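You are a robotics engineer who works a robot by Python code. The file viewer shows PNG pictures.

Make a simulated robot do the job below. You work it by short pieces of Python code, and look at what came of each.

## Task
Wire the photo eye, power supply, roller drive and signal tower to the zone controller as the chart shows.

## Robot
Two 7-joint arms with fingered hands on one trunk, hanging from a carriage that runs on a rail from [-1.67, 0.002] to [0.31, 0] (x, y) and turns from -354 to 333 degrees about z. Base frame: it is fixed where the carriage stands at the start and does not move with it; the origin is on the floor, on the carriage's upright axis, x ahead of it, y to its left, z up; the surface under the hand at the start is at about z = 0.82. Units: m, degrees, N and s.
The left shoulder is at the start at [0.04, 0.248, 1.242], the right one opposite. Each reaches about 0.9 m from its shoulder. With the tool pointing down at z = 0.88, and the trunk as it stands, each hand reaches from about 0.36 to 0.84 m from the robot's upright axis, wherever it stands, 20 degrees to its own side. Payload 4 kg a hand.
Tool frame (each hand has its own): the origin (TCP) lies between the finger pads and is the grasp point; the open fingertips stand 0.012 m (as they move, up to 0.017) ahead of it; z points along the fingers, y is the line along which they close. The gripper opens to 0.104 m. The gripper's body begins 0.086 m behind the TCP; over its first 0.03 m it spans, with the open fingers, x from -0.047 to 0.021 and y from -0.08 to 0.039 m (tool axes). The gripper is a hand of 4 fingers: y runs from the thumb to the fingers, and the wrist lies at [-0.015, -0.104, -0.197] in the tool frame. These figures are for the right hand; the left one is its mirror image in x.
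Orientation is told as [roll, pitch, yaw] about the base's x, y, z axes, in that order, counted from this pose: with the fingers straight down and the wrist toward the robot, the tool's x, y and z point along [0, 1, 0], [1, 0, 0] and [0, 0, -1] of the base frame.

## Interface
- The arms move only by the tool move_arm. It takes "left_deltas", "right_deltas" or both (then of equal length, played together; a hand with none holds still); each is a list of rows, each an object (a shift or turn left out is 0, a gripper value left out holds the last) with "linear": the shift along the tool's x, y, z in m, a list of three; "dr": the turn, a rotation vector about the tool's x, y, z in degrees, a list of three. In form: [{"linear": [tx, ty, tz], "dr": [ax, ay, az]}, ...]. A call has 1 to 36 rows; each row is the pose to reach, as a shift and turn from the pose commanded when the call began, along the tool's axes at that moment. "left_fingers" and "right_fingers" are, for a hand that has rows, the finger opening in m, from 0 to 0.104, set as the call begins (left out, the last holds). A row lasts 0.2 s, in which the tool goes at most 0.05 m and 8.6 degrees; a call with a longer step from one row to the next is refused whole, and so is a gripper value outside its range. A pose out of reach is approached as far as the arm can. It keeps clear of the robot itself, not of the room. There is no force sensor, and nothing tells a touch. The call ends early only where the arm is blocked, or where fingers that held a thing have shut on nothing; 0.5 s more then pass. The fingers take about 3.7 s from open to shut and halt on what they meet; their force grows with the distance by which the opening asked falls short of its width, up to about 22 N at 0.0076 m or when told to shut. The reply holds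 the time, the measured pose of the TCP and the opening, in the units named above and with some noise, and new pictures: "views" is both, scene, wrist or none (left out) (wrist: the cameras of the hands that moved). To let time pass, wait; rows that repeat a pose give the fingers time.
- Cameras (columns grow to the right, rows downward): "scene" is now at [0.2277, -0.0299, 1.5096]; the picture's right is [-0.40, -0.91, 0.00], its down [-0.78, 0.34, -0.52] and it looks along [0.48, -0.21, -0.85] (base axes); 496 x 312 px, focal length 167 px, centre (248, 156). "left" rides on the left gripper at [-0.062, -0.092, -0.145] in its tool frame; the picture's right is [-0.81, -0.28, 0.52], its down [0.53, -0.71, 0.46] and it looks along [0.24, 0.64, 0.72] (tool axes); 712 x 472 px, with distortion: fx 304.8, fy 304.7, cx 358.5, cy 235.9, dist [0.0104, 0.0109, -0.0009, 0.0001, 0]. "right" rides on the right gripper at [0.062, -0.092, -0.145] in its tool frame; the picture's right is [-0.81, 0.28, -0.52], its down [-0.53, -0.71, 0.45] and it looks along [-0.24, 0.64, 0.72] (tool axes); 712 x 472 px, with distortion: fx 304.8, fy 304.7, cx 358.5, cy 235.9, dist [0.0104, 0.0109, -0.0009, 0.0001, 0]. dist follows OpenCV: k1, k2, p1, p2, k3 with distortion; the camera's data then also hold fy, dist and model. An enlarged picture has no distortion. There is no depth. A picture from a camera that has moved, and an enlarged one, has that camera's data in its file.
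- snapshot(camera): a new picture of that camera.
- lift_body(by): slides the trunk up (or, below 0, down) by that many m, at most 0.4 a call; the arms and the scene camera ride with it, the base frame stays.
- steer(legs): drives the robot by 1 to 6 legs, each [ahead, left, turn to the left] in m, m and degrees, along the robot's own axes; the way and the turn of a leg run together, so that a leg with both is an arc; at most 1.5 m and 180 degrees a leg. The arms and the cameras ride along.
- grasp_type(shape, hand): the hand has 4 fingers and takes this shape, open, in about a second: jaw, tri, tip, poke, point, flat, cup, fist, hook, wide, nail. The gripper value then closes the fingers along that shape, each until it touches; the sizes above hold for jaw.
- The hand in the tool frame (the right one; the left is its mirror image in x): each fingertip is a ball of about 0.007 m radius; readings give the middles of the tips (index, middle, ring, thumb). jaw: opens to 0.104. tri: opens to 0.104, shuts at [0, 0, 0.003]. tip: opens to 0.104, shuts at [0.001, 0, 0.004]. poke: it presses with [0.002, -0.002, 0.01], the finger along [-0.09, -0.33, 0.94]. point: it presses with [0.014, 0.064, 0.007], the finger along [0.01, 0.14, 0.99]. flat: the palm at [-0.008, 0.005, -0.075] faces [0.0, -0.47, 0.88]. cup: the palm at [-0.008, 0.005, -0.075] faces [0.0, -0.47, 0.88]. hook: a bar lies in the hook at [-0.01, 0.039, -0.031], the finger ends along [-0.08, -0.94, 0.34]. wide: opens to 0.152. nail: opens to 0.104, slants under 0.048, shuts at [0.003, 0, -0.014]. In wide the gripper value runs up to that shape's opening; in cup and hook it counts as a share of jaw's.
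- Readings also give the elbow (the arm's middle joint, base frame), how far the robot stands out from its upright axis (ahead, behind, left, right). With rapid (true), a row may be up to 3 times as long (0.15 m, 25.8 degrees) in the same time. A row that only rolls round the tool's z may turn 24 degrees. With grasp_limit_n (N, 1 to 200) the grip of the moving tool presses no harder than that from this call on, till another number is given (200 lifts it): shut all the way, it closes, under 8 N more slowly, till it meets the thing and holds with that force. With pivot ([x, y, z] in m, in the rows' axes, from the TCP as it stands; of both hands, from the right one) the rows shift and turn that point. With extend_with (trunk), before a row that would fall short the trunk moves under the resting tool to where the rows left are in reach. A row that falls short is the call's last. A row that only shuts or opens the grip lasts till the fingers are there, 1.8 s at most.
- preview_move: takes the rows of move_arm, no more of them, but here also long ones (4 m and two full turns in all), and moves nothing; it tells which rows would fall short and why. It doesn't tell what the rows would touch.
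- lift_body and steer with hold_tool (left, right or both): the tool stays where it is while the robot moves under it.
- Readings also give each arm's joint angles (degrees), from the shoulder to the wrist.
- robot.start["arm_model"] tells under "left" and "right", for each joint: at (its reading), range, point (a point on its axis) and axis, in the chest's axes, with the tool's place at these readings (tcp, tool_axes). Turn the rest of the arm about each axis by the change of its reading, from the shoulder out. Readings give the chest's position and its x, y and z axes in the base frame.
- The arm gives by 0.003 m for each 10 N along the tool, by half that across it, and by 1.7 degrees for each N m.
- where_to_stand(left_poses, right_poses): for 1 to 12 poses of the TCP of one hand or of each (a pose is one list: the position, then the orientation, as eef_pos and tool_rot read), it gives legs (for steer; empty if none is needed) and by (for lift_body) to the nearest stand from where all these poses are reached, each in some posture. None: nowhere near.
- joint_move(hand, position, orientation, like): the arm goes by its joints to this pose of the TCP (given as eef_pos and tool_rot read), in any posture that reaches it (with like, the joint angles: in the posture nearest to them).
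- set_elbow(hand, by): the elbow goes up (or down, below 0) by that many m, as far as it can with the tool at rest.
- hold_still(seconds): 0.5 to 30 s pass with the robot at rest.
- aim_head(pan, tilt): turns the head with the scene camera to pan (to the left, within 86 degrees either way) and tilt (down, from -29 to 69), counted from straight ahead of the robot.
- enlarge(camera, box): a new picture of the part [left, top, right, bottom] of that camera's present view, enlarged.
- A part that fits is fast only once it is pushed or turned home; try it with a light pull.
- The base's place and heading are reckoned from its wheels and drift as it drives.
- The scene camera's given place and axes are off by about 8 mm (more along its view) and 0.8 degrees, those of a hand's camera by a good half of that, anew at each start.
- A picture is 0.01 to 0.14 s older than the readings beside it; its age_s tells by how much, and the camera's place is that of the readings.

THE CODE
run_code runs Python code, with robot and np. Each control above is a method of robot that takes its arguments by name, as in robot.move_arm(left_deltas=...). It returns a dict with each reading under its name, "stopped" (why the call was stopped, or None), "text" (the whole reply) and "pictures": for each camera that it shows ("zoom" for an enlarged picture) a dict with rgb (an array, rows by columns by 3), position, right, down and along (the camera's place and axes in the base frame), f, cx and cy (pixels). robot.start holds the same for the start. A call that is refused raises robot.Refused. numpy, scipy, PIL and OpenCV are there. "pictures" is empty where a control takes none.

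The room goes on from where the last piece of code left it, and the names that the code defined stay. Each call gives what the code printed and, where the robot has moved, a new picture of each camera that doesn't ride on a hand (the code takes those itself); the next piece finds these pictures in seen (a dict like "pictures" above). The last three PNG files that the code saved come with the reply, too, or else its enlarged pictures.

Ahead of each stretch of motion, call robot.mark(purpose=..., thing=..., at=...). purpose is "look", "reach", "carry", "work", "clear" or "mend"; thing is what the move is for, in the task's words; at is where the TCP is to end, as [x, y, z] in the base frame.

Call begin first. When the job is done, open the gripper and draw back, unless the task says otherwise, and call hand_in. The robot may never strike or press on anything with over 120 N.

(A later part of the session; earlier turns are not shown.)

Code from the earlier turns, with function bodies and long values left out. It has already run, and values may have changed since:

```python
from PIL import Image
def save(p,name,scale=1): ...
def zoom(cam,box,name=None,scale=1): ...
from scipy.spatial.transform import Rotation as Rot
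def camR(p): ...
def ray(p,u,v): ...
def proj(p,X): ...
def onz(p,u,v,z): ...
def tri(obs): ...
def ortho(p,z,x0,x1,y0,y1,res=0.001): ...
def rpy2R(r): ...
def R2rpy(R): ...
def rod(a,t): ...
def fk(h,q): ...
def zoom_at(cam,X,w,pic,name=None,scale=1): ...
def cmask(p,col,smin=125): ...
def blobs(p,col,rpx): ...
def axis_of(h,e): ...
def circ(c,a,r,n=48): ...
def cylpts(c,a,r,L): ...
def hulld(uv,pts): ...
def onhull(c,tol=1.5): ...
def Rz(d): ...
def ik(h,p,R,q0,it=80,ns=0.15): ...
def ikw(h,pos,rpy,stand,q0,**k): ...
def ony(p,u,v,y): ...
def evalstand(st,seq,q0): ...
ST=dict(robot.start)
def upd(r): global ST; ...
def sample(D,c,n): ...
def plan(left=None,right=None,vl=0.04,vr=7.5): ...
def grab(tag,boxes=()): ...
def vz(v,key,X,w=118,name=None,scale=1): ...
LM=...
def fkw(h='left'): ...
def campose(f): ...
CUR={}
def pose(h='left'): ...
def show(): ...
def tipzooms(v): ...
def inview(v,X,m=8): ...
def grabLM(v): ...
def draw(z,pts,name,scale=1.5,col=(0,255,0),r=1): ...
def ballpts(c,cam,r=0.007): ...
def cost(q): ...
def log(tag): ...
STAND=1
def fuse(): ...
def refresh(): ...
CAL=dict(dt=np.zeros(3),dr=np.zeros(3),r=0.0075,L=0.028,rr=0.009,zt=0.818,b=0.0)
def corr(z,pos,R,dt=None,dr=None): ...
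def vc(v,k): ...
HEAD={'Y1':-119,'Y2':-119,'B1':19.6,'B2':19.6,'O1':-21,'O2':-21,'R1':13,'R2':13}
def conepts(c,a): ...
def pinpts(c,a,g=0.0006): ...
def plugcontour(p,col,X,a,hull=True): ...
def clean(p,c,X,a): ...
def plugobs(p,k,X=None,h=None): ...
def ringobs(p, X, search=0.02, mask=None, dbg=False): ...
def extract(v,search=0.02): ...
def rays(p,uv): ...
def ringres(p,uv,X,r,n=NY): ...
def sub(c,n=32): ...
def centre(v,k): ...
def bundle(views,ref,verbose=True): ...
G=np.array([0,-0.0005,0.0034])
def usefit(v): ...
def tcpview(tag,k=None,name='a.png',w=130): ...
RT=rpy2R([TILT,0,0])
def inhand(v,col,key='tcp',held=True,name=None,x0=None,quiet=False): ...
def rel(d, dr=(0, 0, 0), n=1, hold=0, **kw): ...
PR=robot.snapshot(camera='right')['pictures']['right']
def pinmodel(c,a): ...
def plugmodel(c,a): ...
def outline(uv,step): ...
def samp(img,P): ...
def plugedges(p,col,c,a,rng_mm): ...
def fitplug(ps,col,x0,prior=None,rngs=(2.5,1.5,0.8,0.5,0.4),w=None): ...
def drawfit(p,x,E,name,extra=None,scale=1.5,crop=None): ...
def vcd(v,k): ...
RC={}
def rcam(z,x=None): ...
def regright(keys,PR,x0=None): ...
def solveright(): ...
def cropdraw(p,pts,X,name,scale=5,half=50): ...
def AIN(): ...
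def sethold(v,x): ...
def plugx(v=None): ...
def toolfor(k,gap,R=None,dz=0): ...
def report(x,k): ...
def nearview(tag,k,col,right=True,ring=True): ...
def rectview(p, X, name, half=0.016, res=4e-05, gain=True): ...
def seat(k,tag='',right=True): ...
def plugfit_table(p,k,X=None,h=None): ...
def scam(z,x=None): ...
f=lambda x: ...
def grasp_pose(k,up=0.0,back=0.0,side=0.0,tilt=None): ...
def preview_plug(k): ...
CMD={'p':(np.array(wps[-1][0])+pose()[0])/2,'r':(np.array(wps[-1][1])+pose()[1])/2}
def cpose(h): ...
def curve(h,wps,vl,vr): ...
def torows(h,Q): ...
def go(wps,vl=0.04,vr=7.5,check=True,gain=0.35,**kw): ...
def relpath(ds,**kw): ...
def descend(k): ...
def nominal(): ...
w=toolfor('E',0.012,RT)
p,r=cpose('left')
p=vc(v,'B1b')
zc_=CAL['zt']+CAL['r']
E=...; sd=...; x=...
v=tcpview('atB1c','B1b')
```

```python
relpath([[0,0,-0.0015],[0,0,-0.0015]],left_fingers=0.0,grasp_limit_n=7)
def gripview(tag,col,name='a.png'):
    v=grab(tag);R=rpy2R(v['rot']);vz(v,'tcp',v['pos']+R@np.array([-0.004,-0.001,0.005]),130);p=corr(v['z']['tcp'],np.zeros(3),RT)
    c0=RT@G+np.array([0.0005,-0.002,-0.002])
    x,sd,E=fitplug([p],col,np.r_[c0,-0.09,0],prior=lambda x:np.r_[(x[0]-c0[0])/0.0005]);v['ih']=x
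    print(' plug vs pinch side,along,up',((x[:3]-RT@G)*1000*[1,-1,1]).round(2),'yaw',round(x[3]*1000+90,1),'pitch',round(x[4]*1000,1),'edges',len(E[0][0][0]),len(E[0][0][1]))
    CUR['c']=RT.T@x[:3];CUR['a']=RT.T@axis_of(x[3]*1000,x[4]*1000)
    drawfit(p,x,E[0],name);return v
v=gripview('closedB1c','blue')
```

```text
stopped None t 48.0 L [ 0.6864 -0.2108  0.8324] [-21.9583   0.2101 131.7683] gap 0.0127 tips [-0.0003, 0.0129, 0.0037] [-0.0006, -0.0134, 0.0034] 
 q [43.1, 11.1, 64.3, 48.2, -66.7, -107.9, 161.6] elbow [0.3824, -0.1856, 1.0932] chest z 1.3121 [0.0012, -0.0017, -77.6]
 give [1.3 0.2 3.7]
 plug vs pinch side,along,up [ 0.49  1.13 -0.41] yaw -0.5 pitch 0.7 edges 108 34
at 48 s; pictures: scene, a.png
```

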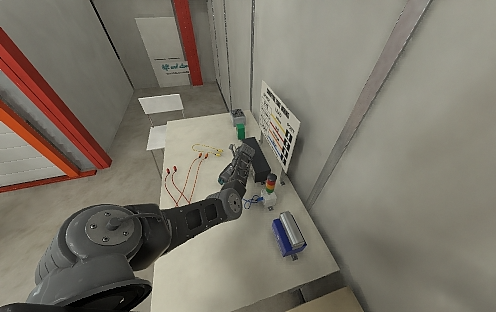

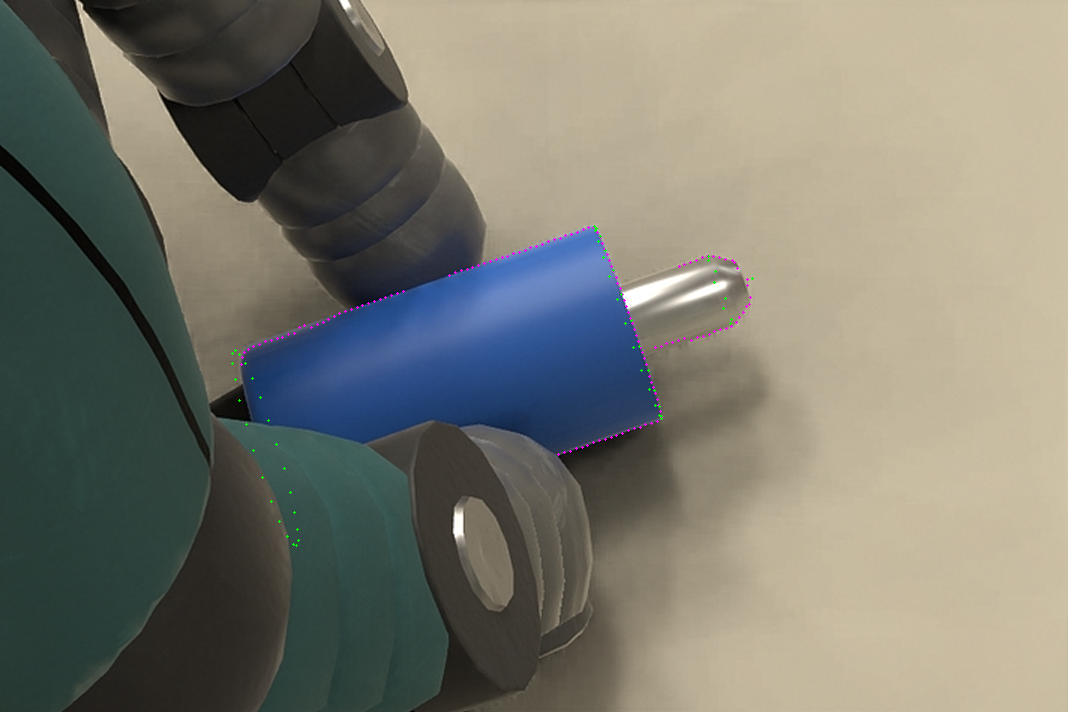

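```python
robot.mark(purpose='carry',thing='blue plug to port E of the zone controller',at=[0.70,-0.341,0.87])
relpath([[0,0,0.007],[0,0,0.014],[0,0,0.021]])
v=gripview('liftB1c','blue')
```

```text
stopped None t 49.1 L [ 0.6856 -0.2099  0.8493] [-21.7798   0.1581 131.6039] gap 0.0132 tips [-0.0003, 0.0129, 0.0037] [0.0004, -0.0146, 0.0034] 
 q [43.0, 9.9, 63.3, 52.5, -67.3, -110.0, 158.7] elbow [0.3781, -0.19, 1.0904] chest z 1.3121 [0.0012, -0.0017, -77.6]
 give [ 0.5  1.1 -0.4]
 plug vs pinch side,along,up [ 0.47  0.76 -1.38] yaw -2.8 pitch 4.2 edges 102 38
at 49 s; pictures: scene, a.png
```

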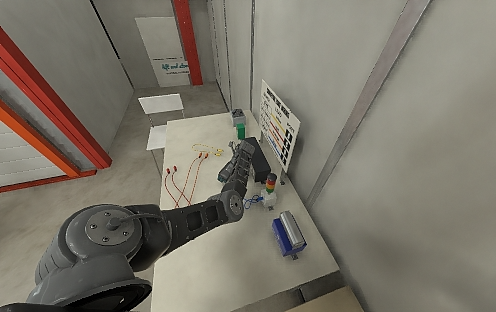

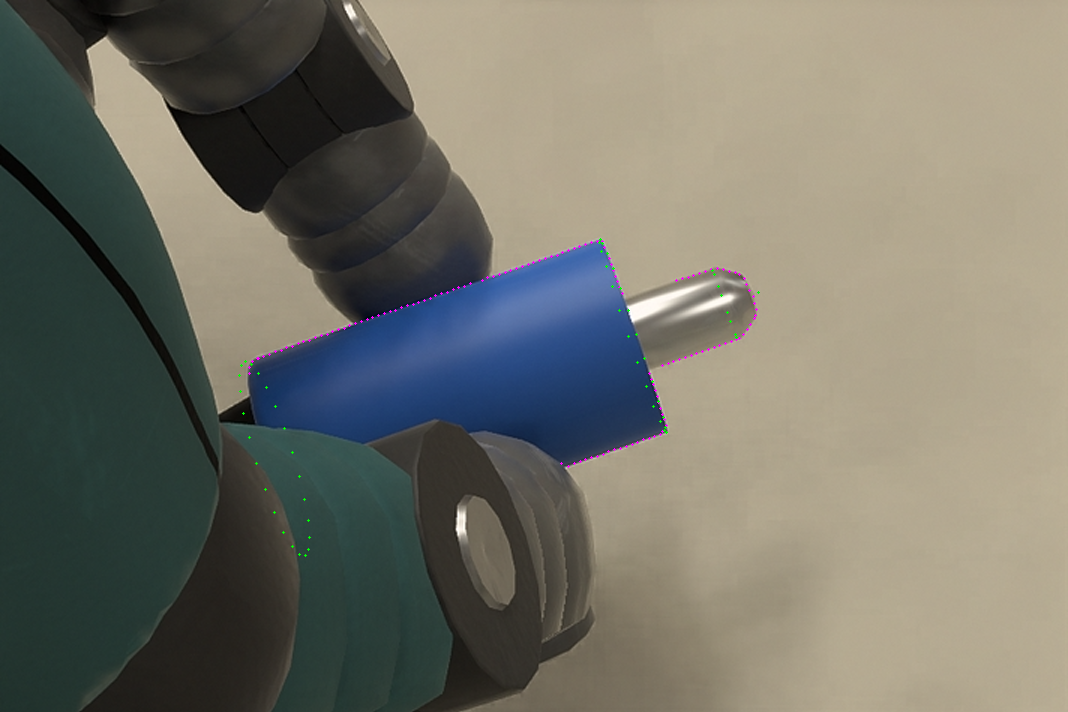

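```python
nominal();w=toolfor('E',0.012,RT)
go([([0.695,-0.245,0.872],[-22,0,55]),w])
v=gripview('nearE0','blue','c.png')
v,x=nearview('nearE','E','blue');save(v['full'],'c.png')
```

```text
stopped None t 53.4 L [ 0.7011 -0.3396  0.8705] [-21.7802  -0.0705  -0.4282] gap 0.0112 tips [-0.0003, 0.0129, 0.0037] [-0.0005, -0.0138, 0.0029] 
 q [-4.2, 24.7, 24.0, 93.3, 1.9, -62.9, 68.1] elbow [0.396, 0.037, 1.0187] chest z 1.3118 [0.0012, -0.0017, -77.6]
 landed off by [1.2 1.2 0.7] [ 0.22 -0.07 -0.06]
 plug vs pinch side,along,up [ 0.55  0.93 -1.99] yaw -0.8 pitch 5.7 edges 102 46
 ring [ 0.7003 -0.3804  0.8673] r 0.009 90 score 33
 pose fix [-1.6705  0.4226 -0.6054  9.1402]
tip-socket mm [-0.84 15.45  2.49] front-socket [-0.56 25.19  1.43] yaw -1.3 pitch 6.2
tip-socket mm [ 1.14 15.16 -0.96] front-socket [ 0.94 24.96 -1.14] yaw 1.5 pitch 1.1
 sd [0.38 0.17 0.59 0.94 1.4 ]
 vs pinch [ 1.5  -1.01 -3.54]
at 53 s; pictures: scene, b.png, a.png, c.png
```

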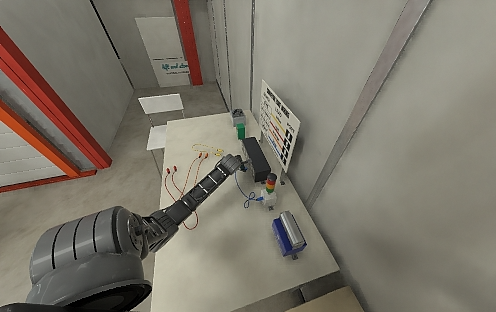

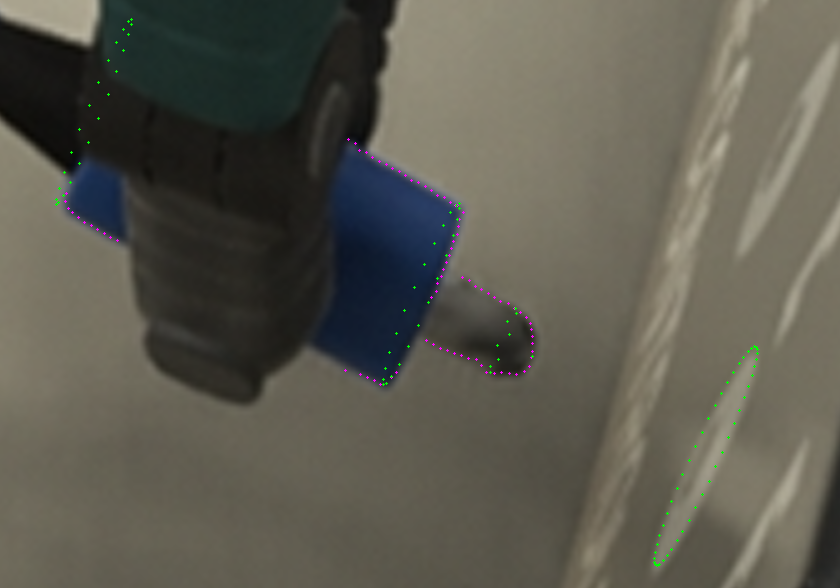

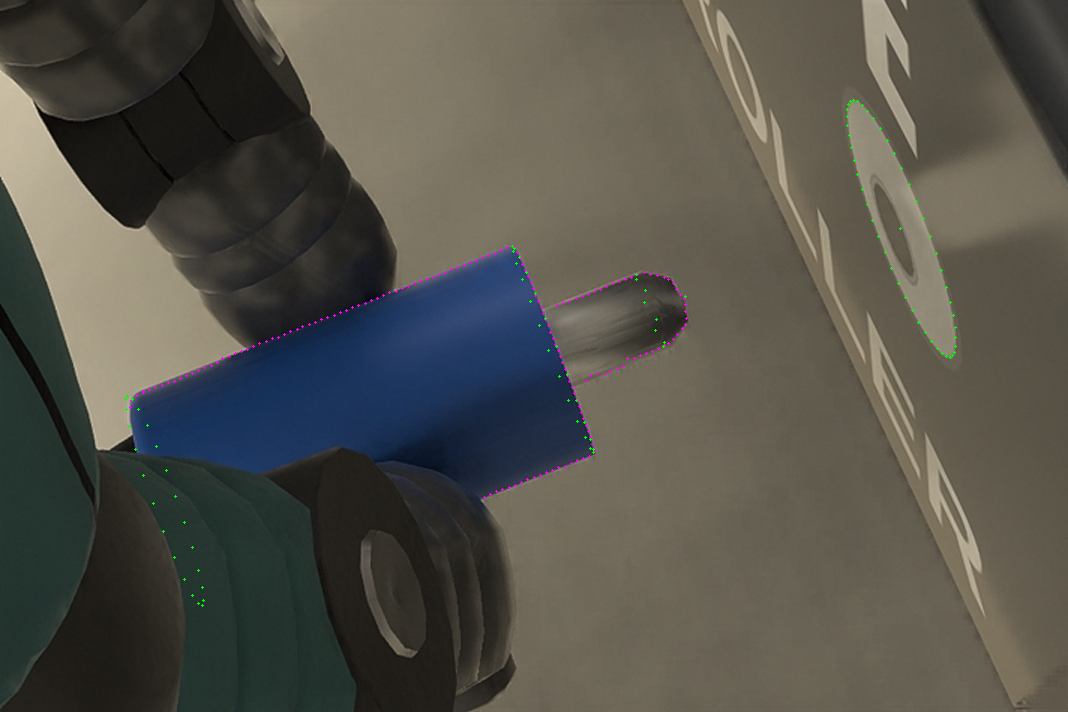

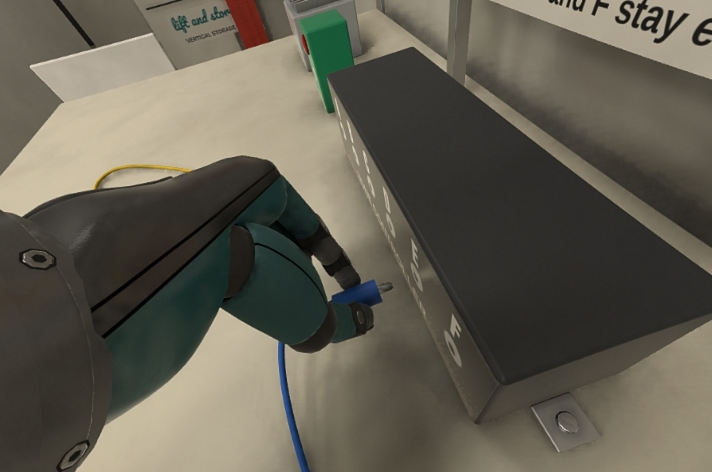

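```python
relpath([[-0.0008,-0.008,0.0004],[-0.0009,-0.014,0.0004],[-0.0009,-0.017,0.0004]])
v=seat('E')
```

```text
stopped None t 54.6 L [ 0.7005 -0.3557  0.8695] [-21.8213  -0.1444  -0.3106] gap 0.0107 tips [-0.0003, 0.0129, 0.0037] [0.0001, -0.013, 0.0019] 
 q [-1.3, 24.6, 22.4, 91.2, 0.4, -63.1, 68.7] elbow [0.3988, 0.0246, 1.021] chest z 1.3118 [0.0012, -0.0017, -77.6]
 give [ 1.1  1.7 -0.9]
lateral dir [ 0.8706 -0.0055  0.4919] zero at 511 319
lateral dir [ 0.5371 -0.0034  0.8435] zero at 511 319
at 55 s; pictures: scene, a.png
```

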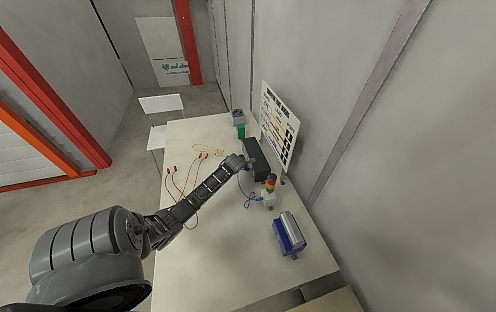

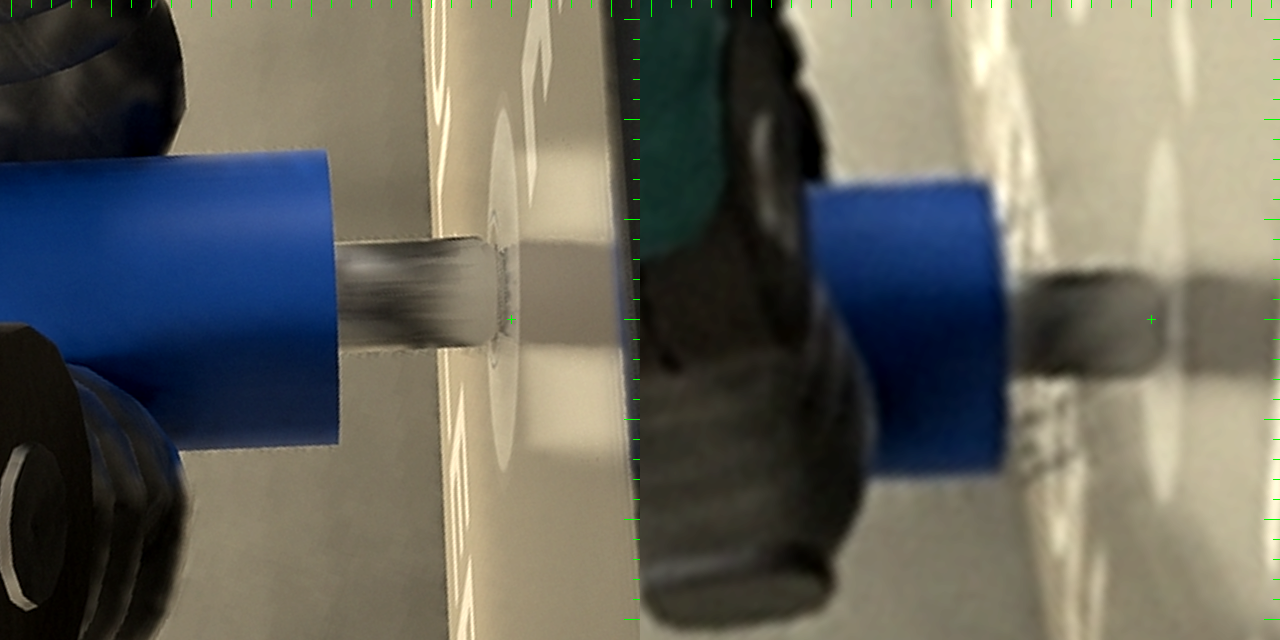

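```python
robot.mark(purpose='work',thing='blue plug into port E',at=[0.70,-0.366,0.87])
relpath([[0,-0.002,0],[0,-0.004,0]])
relpath([[0,-0.001,0],[0,-0.003,0],[0,-0.006,0]],left_fingers=0.0,grasp_limit_n=200)
v=seat('E')
```

```text
stopped None t 55.5 L [ 0.7011 -0.3599  0.8701] [-21.7229  -0.1268  -0.257 ] gap 0.0122 tips [-0.0003, 0.0129, 0.0037] [0.0007, -0.013, 0.0025] 
 q [-0.5, 24.6, 22.0, 90.6, 0.1, -63.3, 68.8] elbow [0.3981, 0.0196, 1.0221] chest z 1.3118 [0.0012, -0.0017, -77.6]
 give [ 1.7  1.5 -0.4]
stopped None t 56.4 L [ 0.7015 -0.3618  0.8705] [-21.5965  -0.1192  -0.1106] gap 0.0096 tips [-0.0012, 0.0104, 0.0037] [0.002, -0.0114, 0.0024] 
 q [0.2, 24.6, 21.7, 90.0, -0.3, -63.4, 68.9] elbow [0.396, 0.0142, 1.0208] chest z 1.3115 [0.0012, -0.0017, -77.6]
 give [2.1 5.5 0.1]
lateral dir [ 0.8745 -0.0055  0.4849] zero at 511 319
lateral dir [ 0.5371 -0.0034  0.8435] zero at 511 319
at 56 s; pictures: scene, a.png
```

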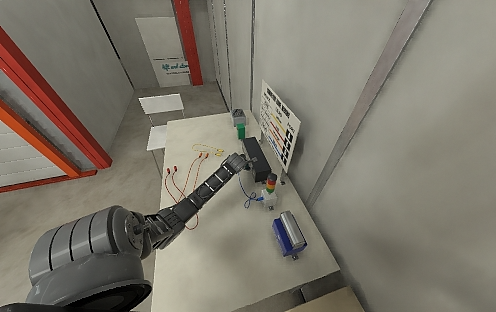

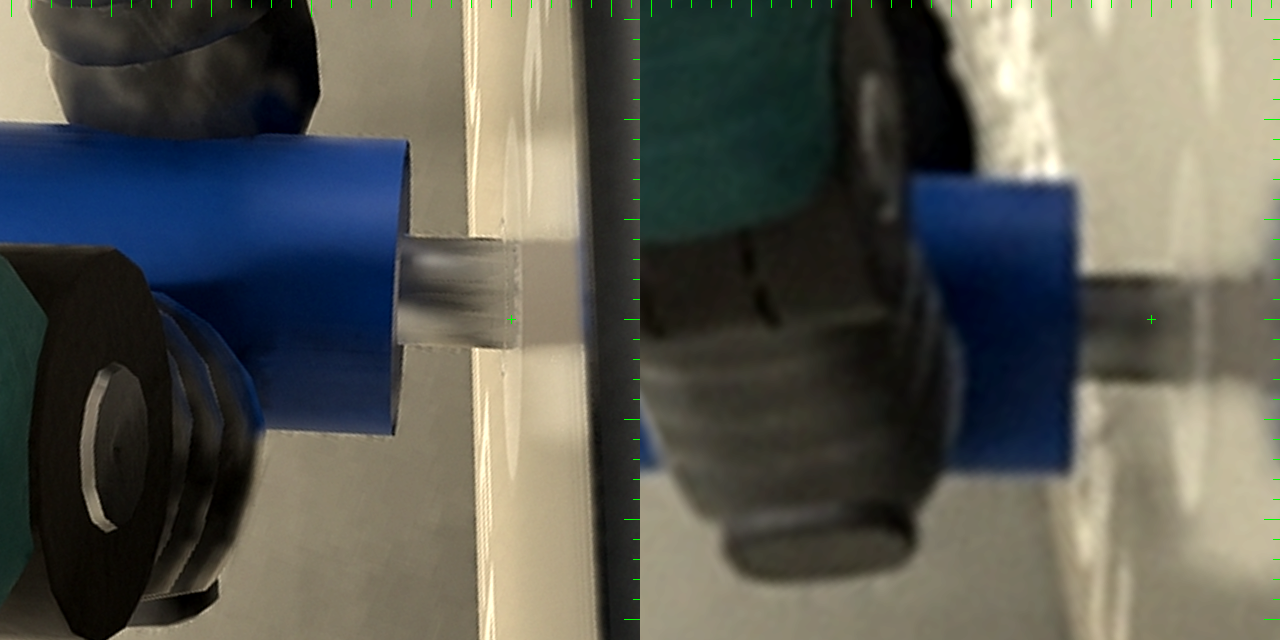

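```python
relpath([[-0.0008,-0.003,0],[-0.0014,-0.0065,0],[-0.0016,-0.010,0]])
v=seat('E')
```

```text
stopped None t 57.5 L [ 0.7018 -0.3665  0.8706] [-21.1981  -0.2843   0.2012] gap 0.0095 tips [-0.0006, 0.0126, 0.0049] [0.0049, -0.0101, 0.0007] 
 q [1.6, 24.5, 21.0, 89.1, -1.4, -63.9, 69.2] elbow [0.4, 0.0099, 1.0209] chest z 1.3096 [0.0012, -0.0017, -77.6]
 give [ 4.  10.9  0.1]
lateral dir [ 0.874  -0.0055  0.4858] zero at 511 319
lateral dir [ 0.5371 -0.0034  0.8435] zero at 511 319
at 57 s; pictures: scene, a.png
```

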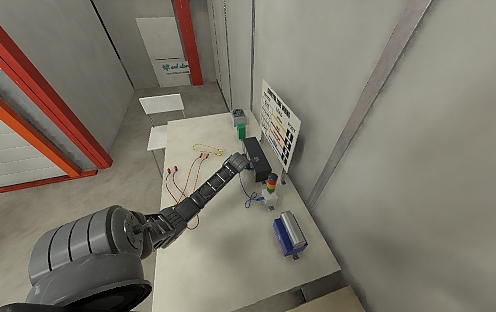

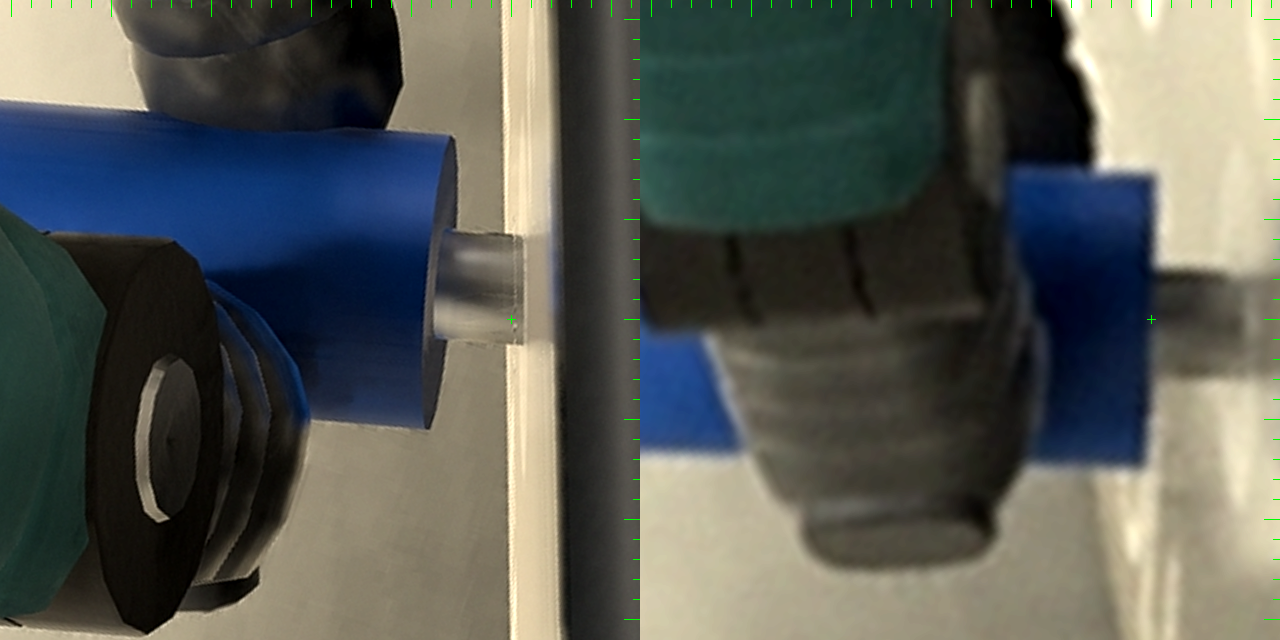

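```python
relpath([[-0.0016,-0.001,0],[-0.0022,-0.0035,0]])
v=seat('E')
```

```text
stopped None t 58.1 L [ 0.7007 -0.3679  0.8709] [-21.0874  -0.3906   0.3063] gap 0.0093 tips [-0.0006, 0.0126, 0.0049] [0.0066, -0.0093, 0.0009] 
 q [1.9, 24.3, 20.7, 89.1, -1.8, -64.2, 69.4] elbow [0.4011, 0.0084, 1.0228] chest z 1.3096 [0.0013, -0.0017, -77.6]
 give [ 5.1 13.   0.4]
lateral dir [ 0.8711 -0.0055  0.4911] zero at 511 319
lateral dir [ 0.5371 -0.0034  0.8435] zero at 511 319
at 58 s; pictures: scene, a.png
```

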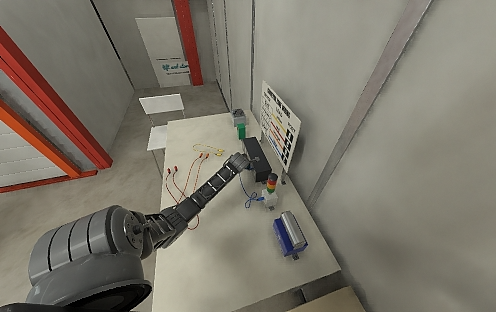

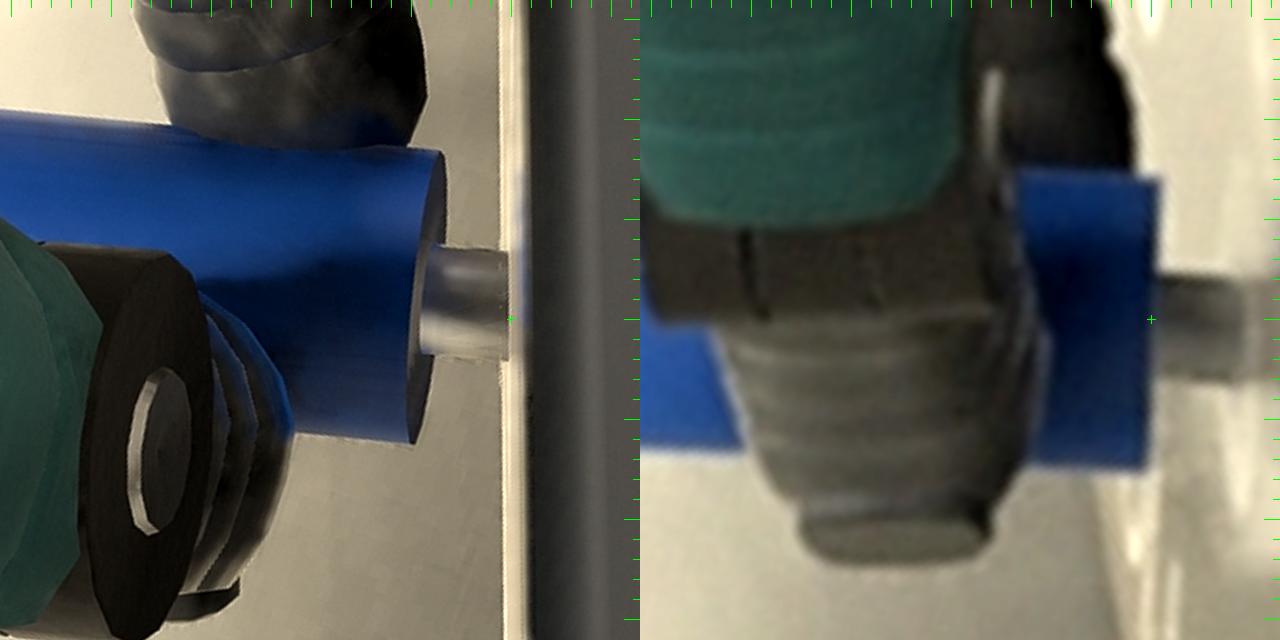

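```python
robot.mark(purpose='mend',thing='blue plug canted in port E',at=[0.70,-0.355,0.868])
relpath([[0.0015,0.006,0],[0.003,0.0115,0]])
v=seat('E');im1=np.array(Image.open('a.png'))[:,:640]
relpath([[0,0,0]],left_fingers=0.021)
v=seat('E');Image.fromarray(np.hstack([im1,np.array(Image.open('a.png'))])).save('a.png')
```

```text
stopped None t 58.7 L [ 0.7012 -0.367   0.8728] [-21.74    -0.3162   0.019 ] gap 0.0092 tips [-0.0006, 0.0126, 0.0049] [0.0042, -0.0104, 0.0007] 
 q [0.9, 24.4, 21.5, 89.8, -0.9, -63.6, 69.0] elbow [0.3995, 0.0091, 1.0192] chest z 1.31 [0.0012, -0.0017, -77.7]
 give [2.5 2.4 2.3]
lateral dir [ 0.875  -0.0056  0.4841] zero at 511 319
lateral dir [ 0.5371 -0.0034  0.8435] zero at 511 319
stopped None t 60.0 L [ 0.6984 -0.3697  0.8709] [-21.9205  -0.0995  -0.3107] gap 0.0205 tips [-0.0001, 0.018, 0.0037] [0.0019, -0.0176, 0.0032] 
 q [0.9, 24.3, 21.3, 89.7, -0.7, -63.4, 68.9] elbow [0.3987, 0.0123, 1.0198] chest z 1.3101 [0.0012, -0.0017, -77.6]
 give [-0.3 -0.3  0.4]
lateral dir [ 0.8681 -0.0055  0.4964] zero at 511 319
lateral dir [ 0.5371 -0.0034  0.8435] zero at 511 319
at 60 s; pictures: scene, a.png
```

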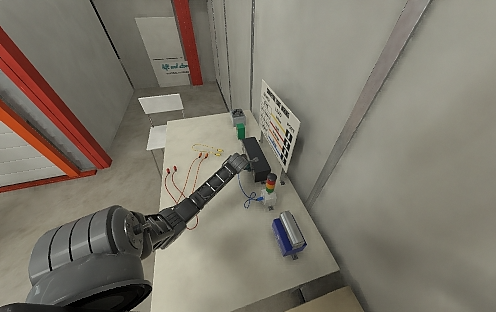

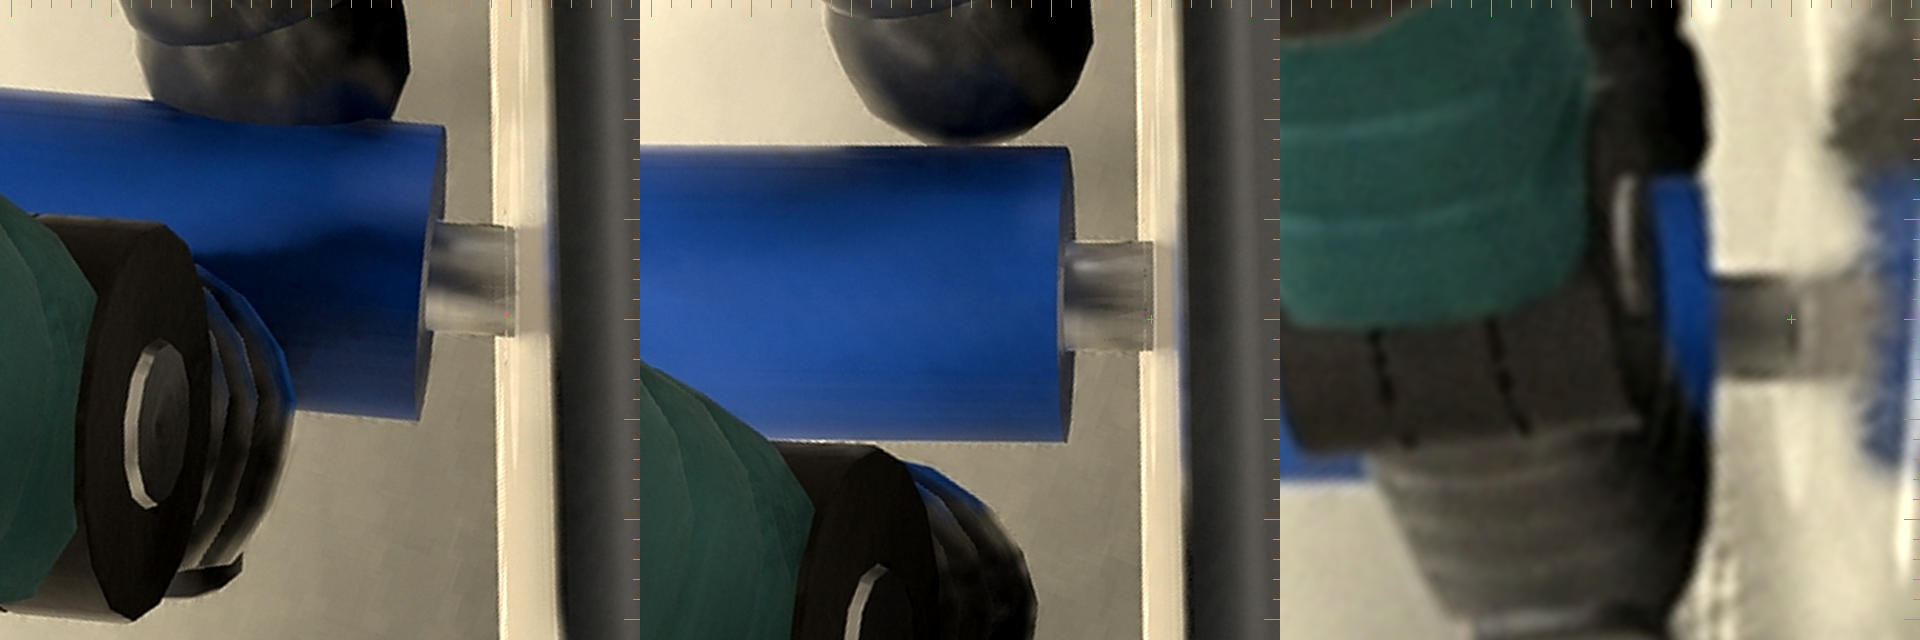

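```python
p,r=cpose('left')
go([(p+[0.0028,0.0150,-0.0037],[-22,0,7])],vl=0.008,gain=0,check=False)
relpath([[0,0,0]],left_fingers=0.0,grasp_limit_n=200)
v=seat('E')
```

```text
stopped None t 60.9 L [ 0.702  -0.3527  0.8669] [-22.337    0.0749   6.9828] gap 0.022 tips [-0.0008, 0.0164, 0.0048] [0.0013, -0.0187, 0.0032] 
 q [0.6, 21.7, 22.8, 90.8, -6.4, -65.9, 74.8] elbow [0.3863, 0.0106, 1.0122] chest z 1.3101 [0.0012, -0.0017, -77.6]
 landed off by [0.6 1.7 0.1] [-0.34  0.07 -0.02]
stopped None t 62.2 L [ 0.7013 -0.3538  0.8665] [-22.3376   0.1183   6.9359] gap 0.0117 tips [-0.0008, 0.0106, 0.0035] [-0.001, -0.0119, 0.0022] 
 q [0.6, 21.7, 22.8, 90.8, -6.3, -65.9, 74.8] elbow [0.3863, 0.0106, 1.0122] chest z 1.3101 [0.0012, -0.0017, -77.6]
 give [-0.2  0.6 -0.3]
lateral dir [ 0.8743 -0.0055  0.4853] zero at 511 319
lateral dir [ 0.5371 -0.0034  0.8435] zero at 511 319
at 62 s; pictures: scene, a.png
```

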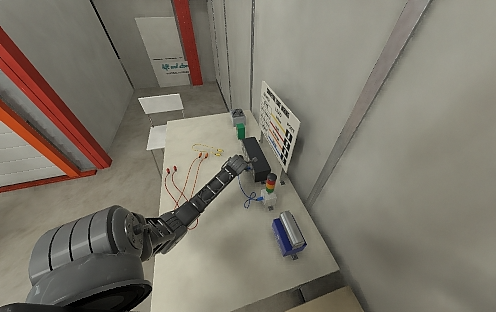

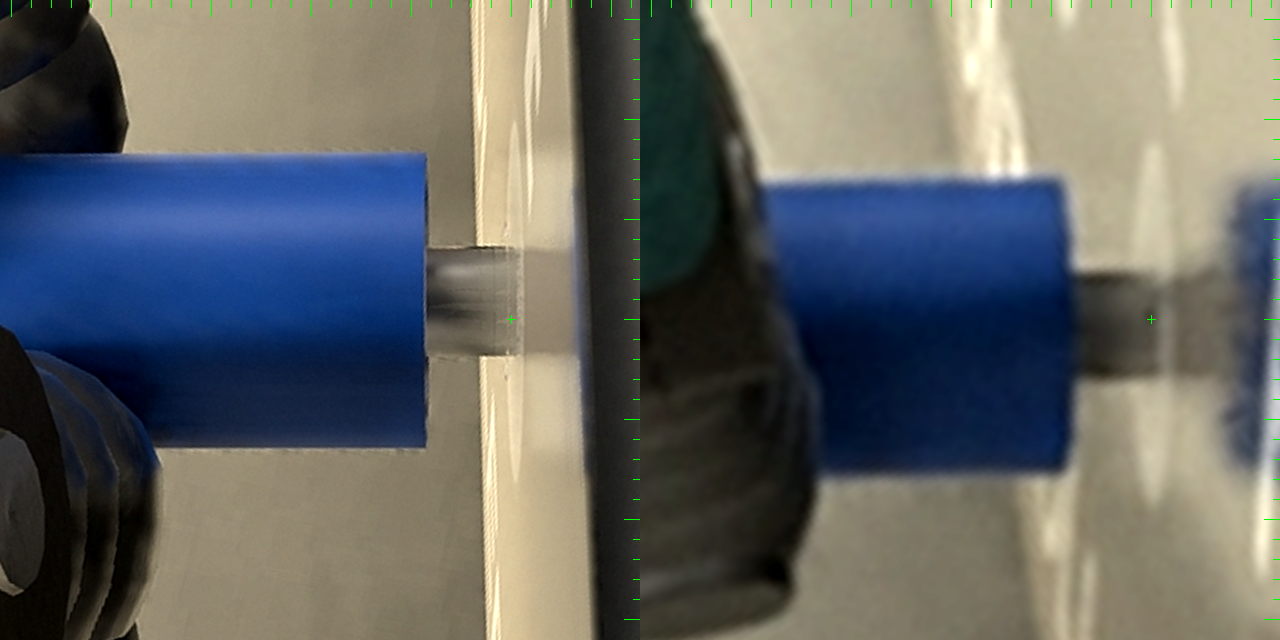

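```python
robot.mark(purpose='work',thing='blue plug into port E',at=[0.701,-0.361,0.867])
relpath([[-0.0012,-0.004,0],[-0.0024,-0.008,0],[-0.0033,-0.012,0]])
v=seat('E')
```

```text
stopped None t 63.1 L [ 0.7007 -0.3565  0.8665] [-21.5767  -0.0222   7.4274] gap 0.0117 tips [-0.0006, 0.0122, 0.0041] [0.0023, -0.0113, 0.0021] 
 q [2.0, 21.4, 22.0, 89.8, -7.6, -66.7, 75.2] elbow [0.3829, 0.001, 1.0155] chest z 1.3118 [0.0012, -0.0017, -77.6]
 give [ 2.6  9.8 -0.3]
lateral dir [ 0.8727 -0.0055  0.4882] zero at 511 319
lateral dir [ 0.5371 -0.0034  0.8435] zero at 511 319
at 63 s; pictures: scene, a.png
```

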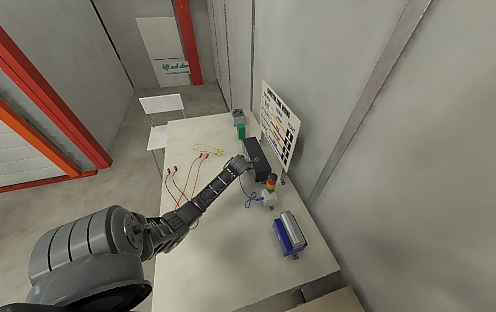

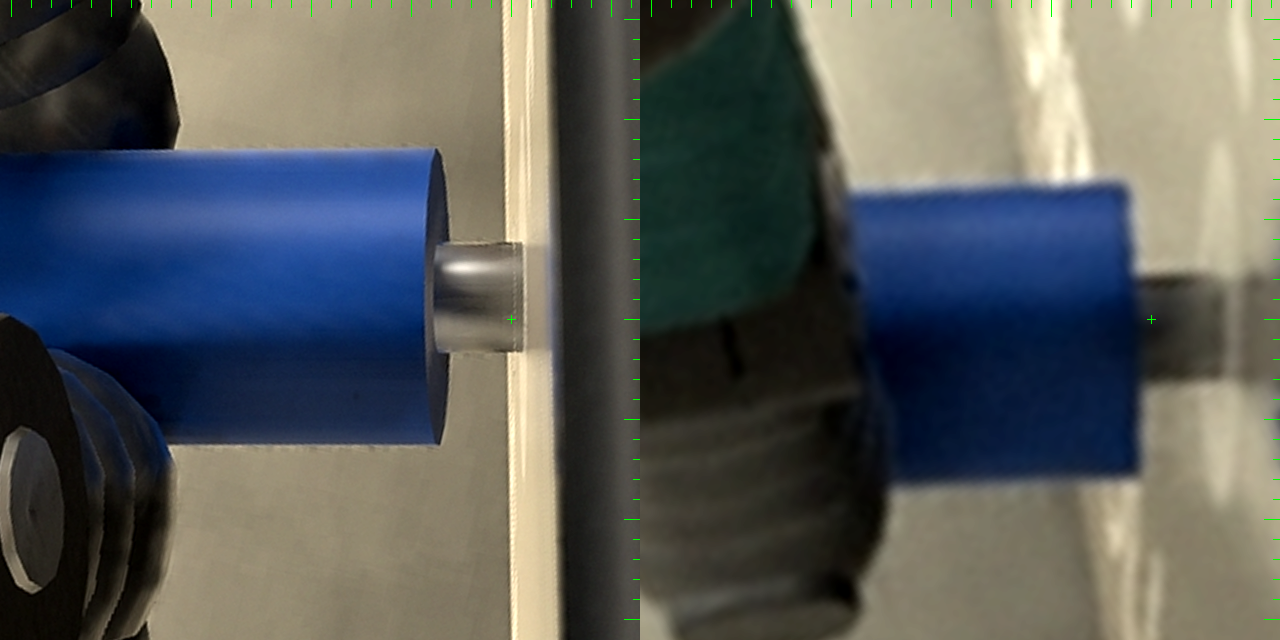

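```python
relpath([[-0.0012,-0.002,0.0012],[-0.0018,-0.0045,0.0014]])
v=seat('E')
```

```text
stopped None t 63.8 L [ 0.6988 -0.3598  0.8679] [-21.4578  -0.1051   7.4691] gap 0.0117 tips [-0.0006, 0.0137, 0.0038] [0.0029, -0.01, 0.002] 
 q [2.7, 21.3, 21.6, 89.6, -8.2, -67.1, 75.4] elbow [0.3867, -0.0032, 1.0139] chest z 1.3118 [0.0012, -0.0017, -77.6]
 give [ 2.5 11.1 -0.2]
lateral dir [ 0.8698 -0.0055  0.4934] zero at 511 319
lateral dir [ 0.5371 -0.0034  0.8435] zero at 511 319
at 64 s; pictures: scene, a.png
```

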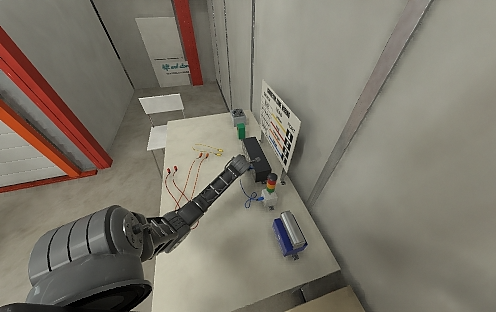

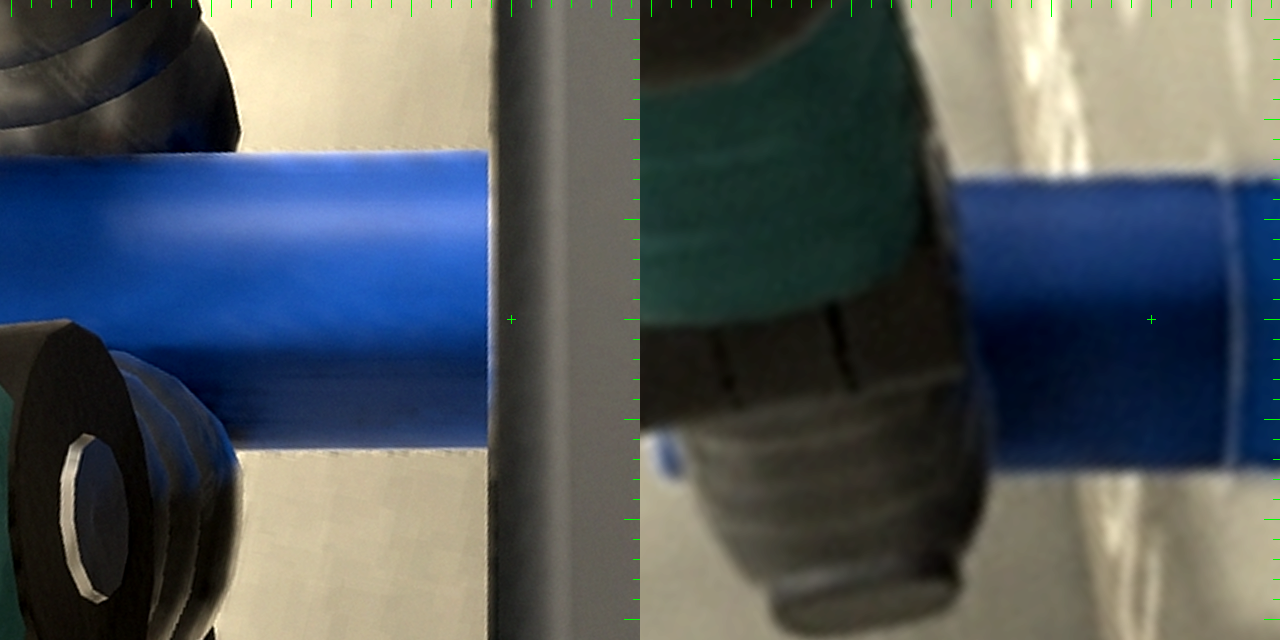

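```python
robot.mark(purpose='work',thing='press home and light pull on the blue plug in port E',at=[0.701,-0.357,0.868])
relpath([[-0.0002,-0.0012,0],[0.0015,0.005,0],[0.0033,0.010,0],[0.0046,0.0145,0]])
v=seat('E')
```

```text
stopped None t 64.9 L [ 0.7005 -0.3591  0.8677] [-22.1573   0.0774   6.8988] gap 0.0113 tips [-0.0014, 0.012, 0.0038] [0.0013, -0.011, 0.0019] 
 q [1.1, 22.2, 21.9, 90.4, -6.3, -66.3, 75.4] elbow [0.3883, 0.006, 1.0163] chest z 1.3108 [0.0012, -0.0017, -77.7]
 give [-0.5 -2.7 -0.5]
lateral dir [ 0.8739 -0.0055  0.4861] zero at 511 319
lateral dir [ 0.5371 -0.0034  0.8435] zero at 511 319
at 65 s; pictures: scene, a.png
```

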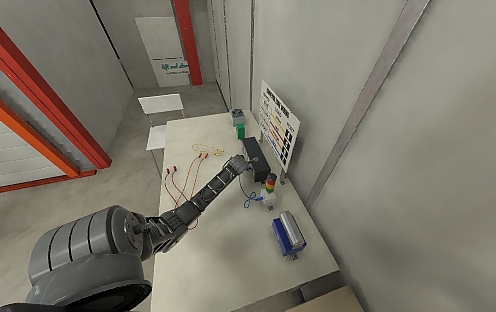

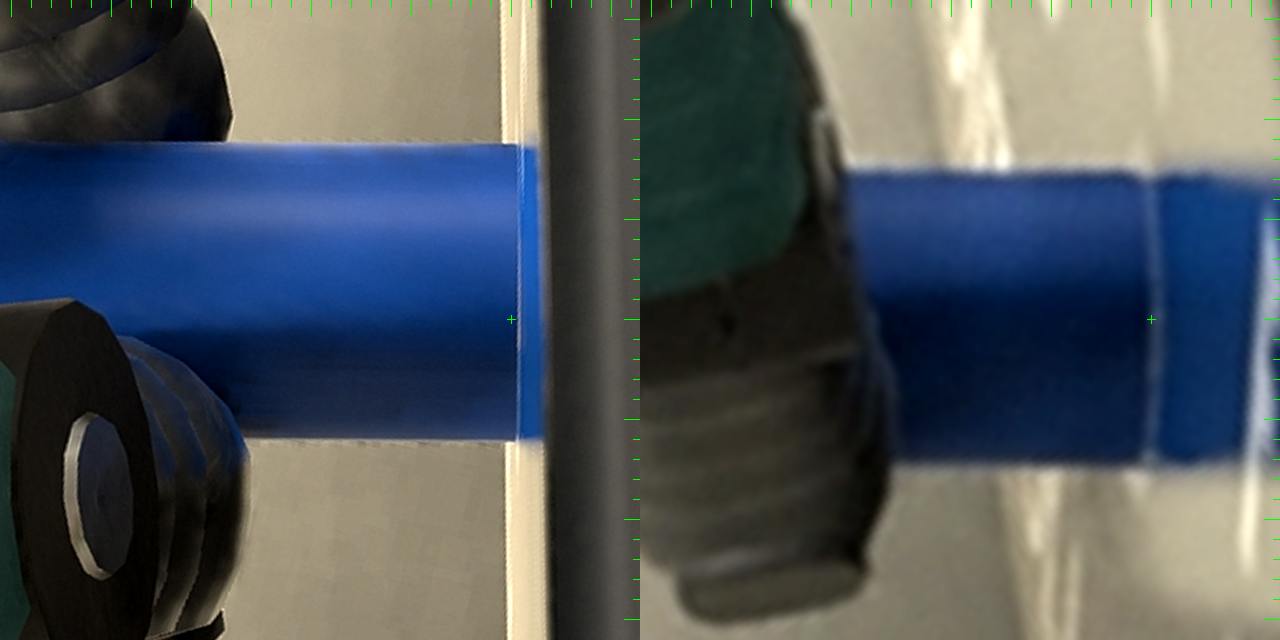

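```python
robot.mark(purpose='clear',thing='blue plug in port E',at=[0.72,-0.27,0.925])
relpath([[0,0,0]],left_fingers=0.022)
p,r=cpose('left')
go([(p+[0,0.016,0.035],r),([0.725,-0.26,0.925],[-24,0,-10])])
v=grab('s1end');save(v['full'],'a.png')
for k in ('Y1','Y2','O1','O2','A','B','C','D','eye','sup'):
    if inview(v,LM[k]): vz(v,k,LM[k])
extract(v,0.008)
robot.mark(purpose='reach',thing='yellow lead, first plug',at=grasp_pose('Y1')[0].round(3).tolist())
def slide(d,turn=0):
    global STAND
    h=np.radians(ST['robot x, y, heading'][2]);p0=pose()[0];c0=np.array(ST['chest position'])
    r=upd(robot.steer(legs=[[d*np.cos(h),-d*np.sin(h),turn]]));refresh();show();STAND+=1
    if r['stopped']: print(r['text'])
    pred=CMD['p']+[d,0,0];print(' vs predicted',((pose()[0]-pred)*1000).round(1))
    CMD['p']=np.r_[pose()[0][:2]+0.6*(CMD['p']-p0)[:2],CMD['p'][2]];CMD['r'][2]=pose()[1][2]
    return r
slide(0.20)
v=grab('s2a');save(v['full'],'b.png')
for k in ('Y1','Y2','O1','O2','A','eye','sup'):
    if inview(v,LM[k]): vz(v,k,LM[k])
extract(v,0.012)
```

```text
stopped None t 66.2 L [ 0.7011 -0.3559  0.868 ] [-22.0973  -0.0056   7.019 ] gap 0.0225 tips [-0.0007, 0.018, 0.0038] [0.0003, -0.0183, 0.0035] 
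 q [0.9, 22.3, 22.1, 90.5, -6.2, -66.3, 75.3] elbow [0.3919, 0.0086, 1.0142] chest z 1.3108 [0.0012, -0.0017, -77.6]
 give [ 0.2  0.5 -0.2]
stopped None t 67.7 L [ 0.7255 -0.2604  0.9253] [-23.9067   0.1     -9.7527] gap 0.0225 tips [0.0006, 0.0178, 0.0051] [0.0006, -0.0183, 0.0019] 
 q [-18.2, 29.3, 39.0, 102.6, 24.5, -61.4, 51.5] elbow [0.4103, 0.1118, 1.0454] chest z 1.3109 [0.0012, -0.0017, -77.6]
 landed off by [ 0.5 -0.4  0.3] [0.09 0.1  0.25]
A ring [ 0.8842 -0.3805  0.8652] r 0.00912 90 score 75
B ring [ 0.8384 -0.3804  0.8652] r 0.00911 90 score 71
C ring [ 0.7924 -0.3803  0.8654] r 0.00911 90 score 77
D ring [ 0.7466 -0.3803  0.8653] r 0.00912 90 score 72
eye ring [ 1.0392 -0.3809  0.8647] r 0.00892 90 score 75
sup ring [ 1.2286 -0.3812  0.8646] r 0.00914 71 score 52
s1end {'A': 90, 'B': 90, 'C': 90, 'D': 90, 'eye': 90, 'sup': 71}
stopped None t 69.6 L [ 0.9229 -0.2622  0.9241] [-23.896    0.1199  -9.9158] gap 0.0225 tips [0.0006, 0.0178, 0.0051] [0.0006, -0.0183, 0.0019] 
 q [-18.2, 29.3, 38.9, 102.4, 24.5, -61.3, 51.4] elbow [0.6072, 0.1096, 1.0442] chest z 1.3107 [0.1984, -0.0014, -78.1]
 vs predicted [-2.3 -2.1 -1. ]
A ring [ 0.8852 -0.3805  0.8643] r 0.00915 90 score 75
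eye ring [ 1.0401 -0.3809  0.864 ] r 0.00893 90 score 72
sup ring [ 1.2294 -0.3812  0.8642] r 0.0092 89 score 65
s2a {'Y1': 326, 'Y2': 524, 'O1': 542, 'O2': 612, 'A': 90, 'eye': 90, 'sup': 89}
at 70 s; pictures: scene, a.png, b.png
```

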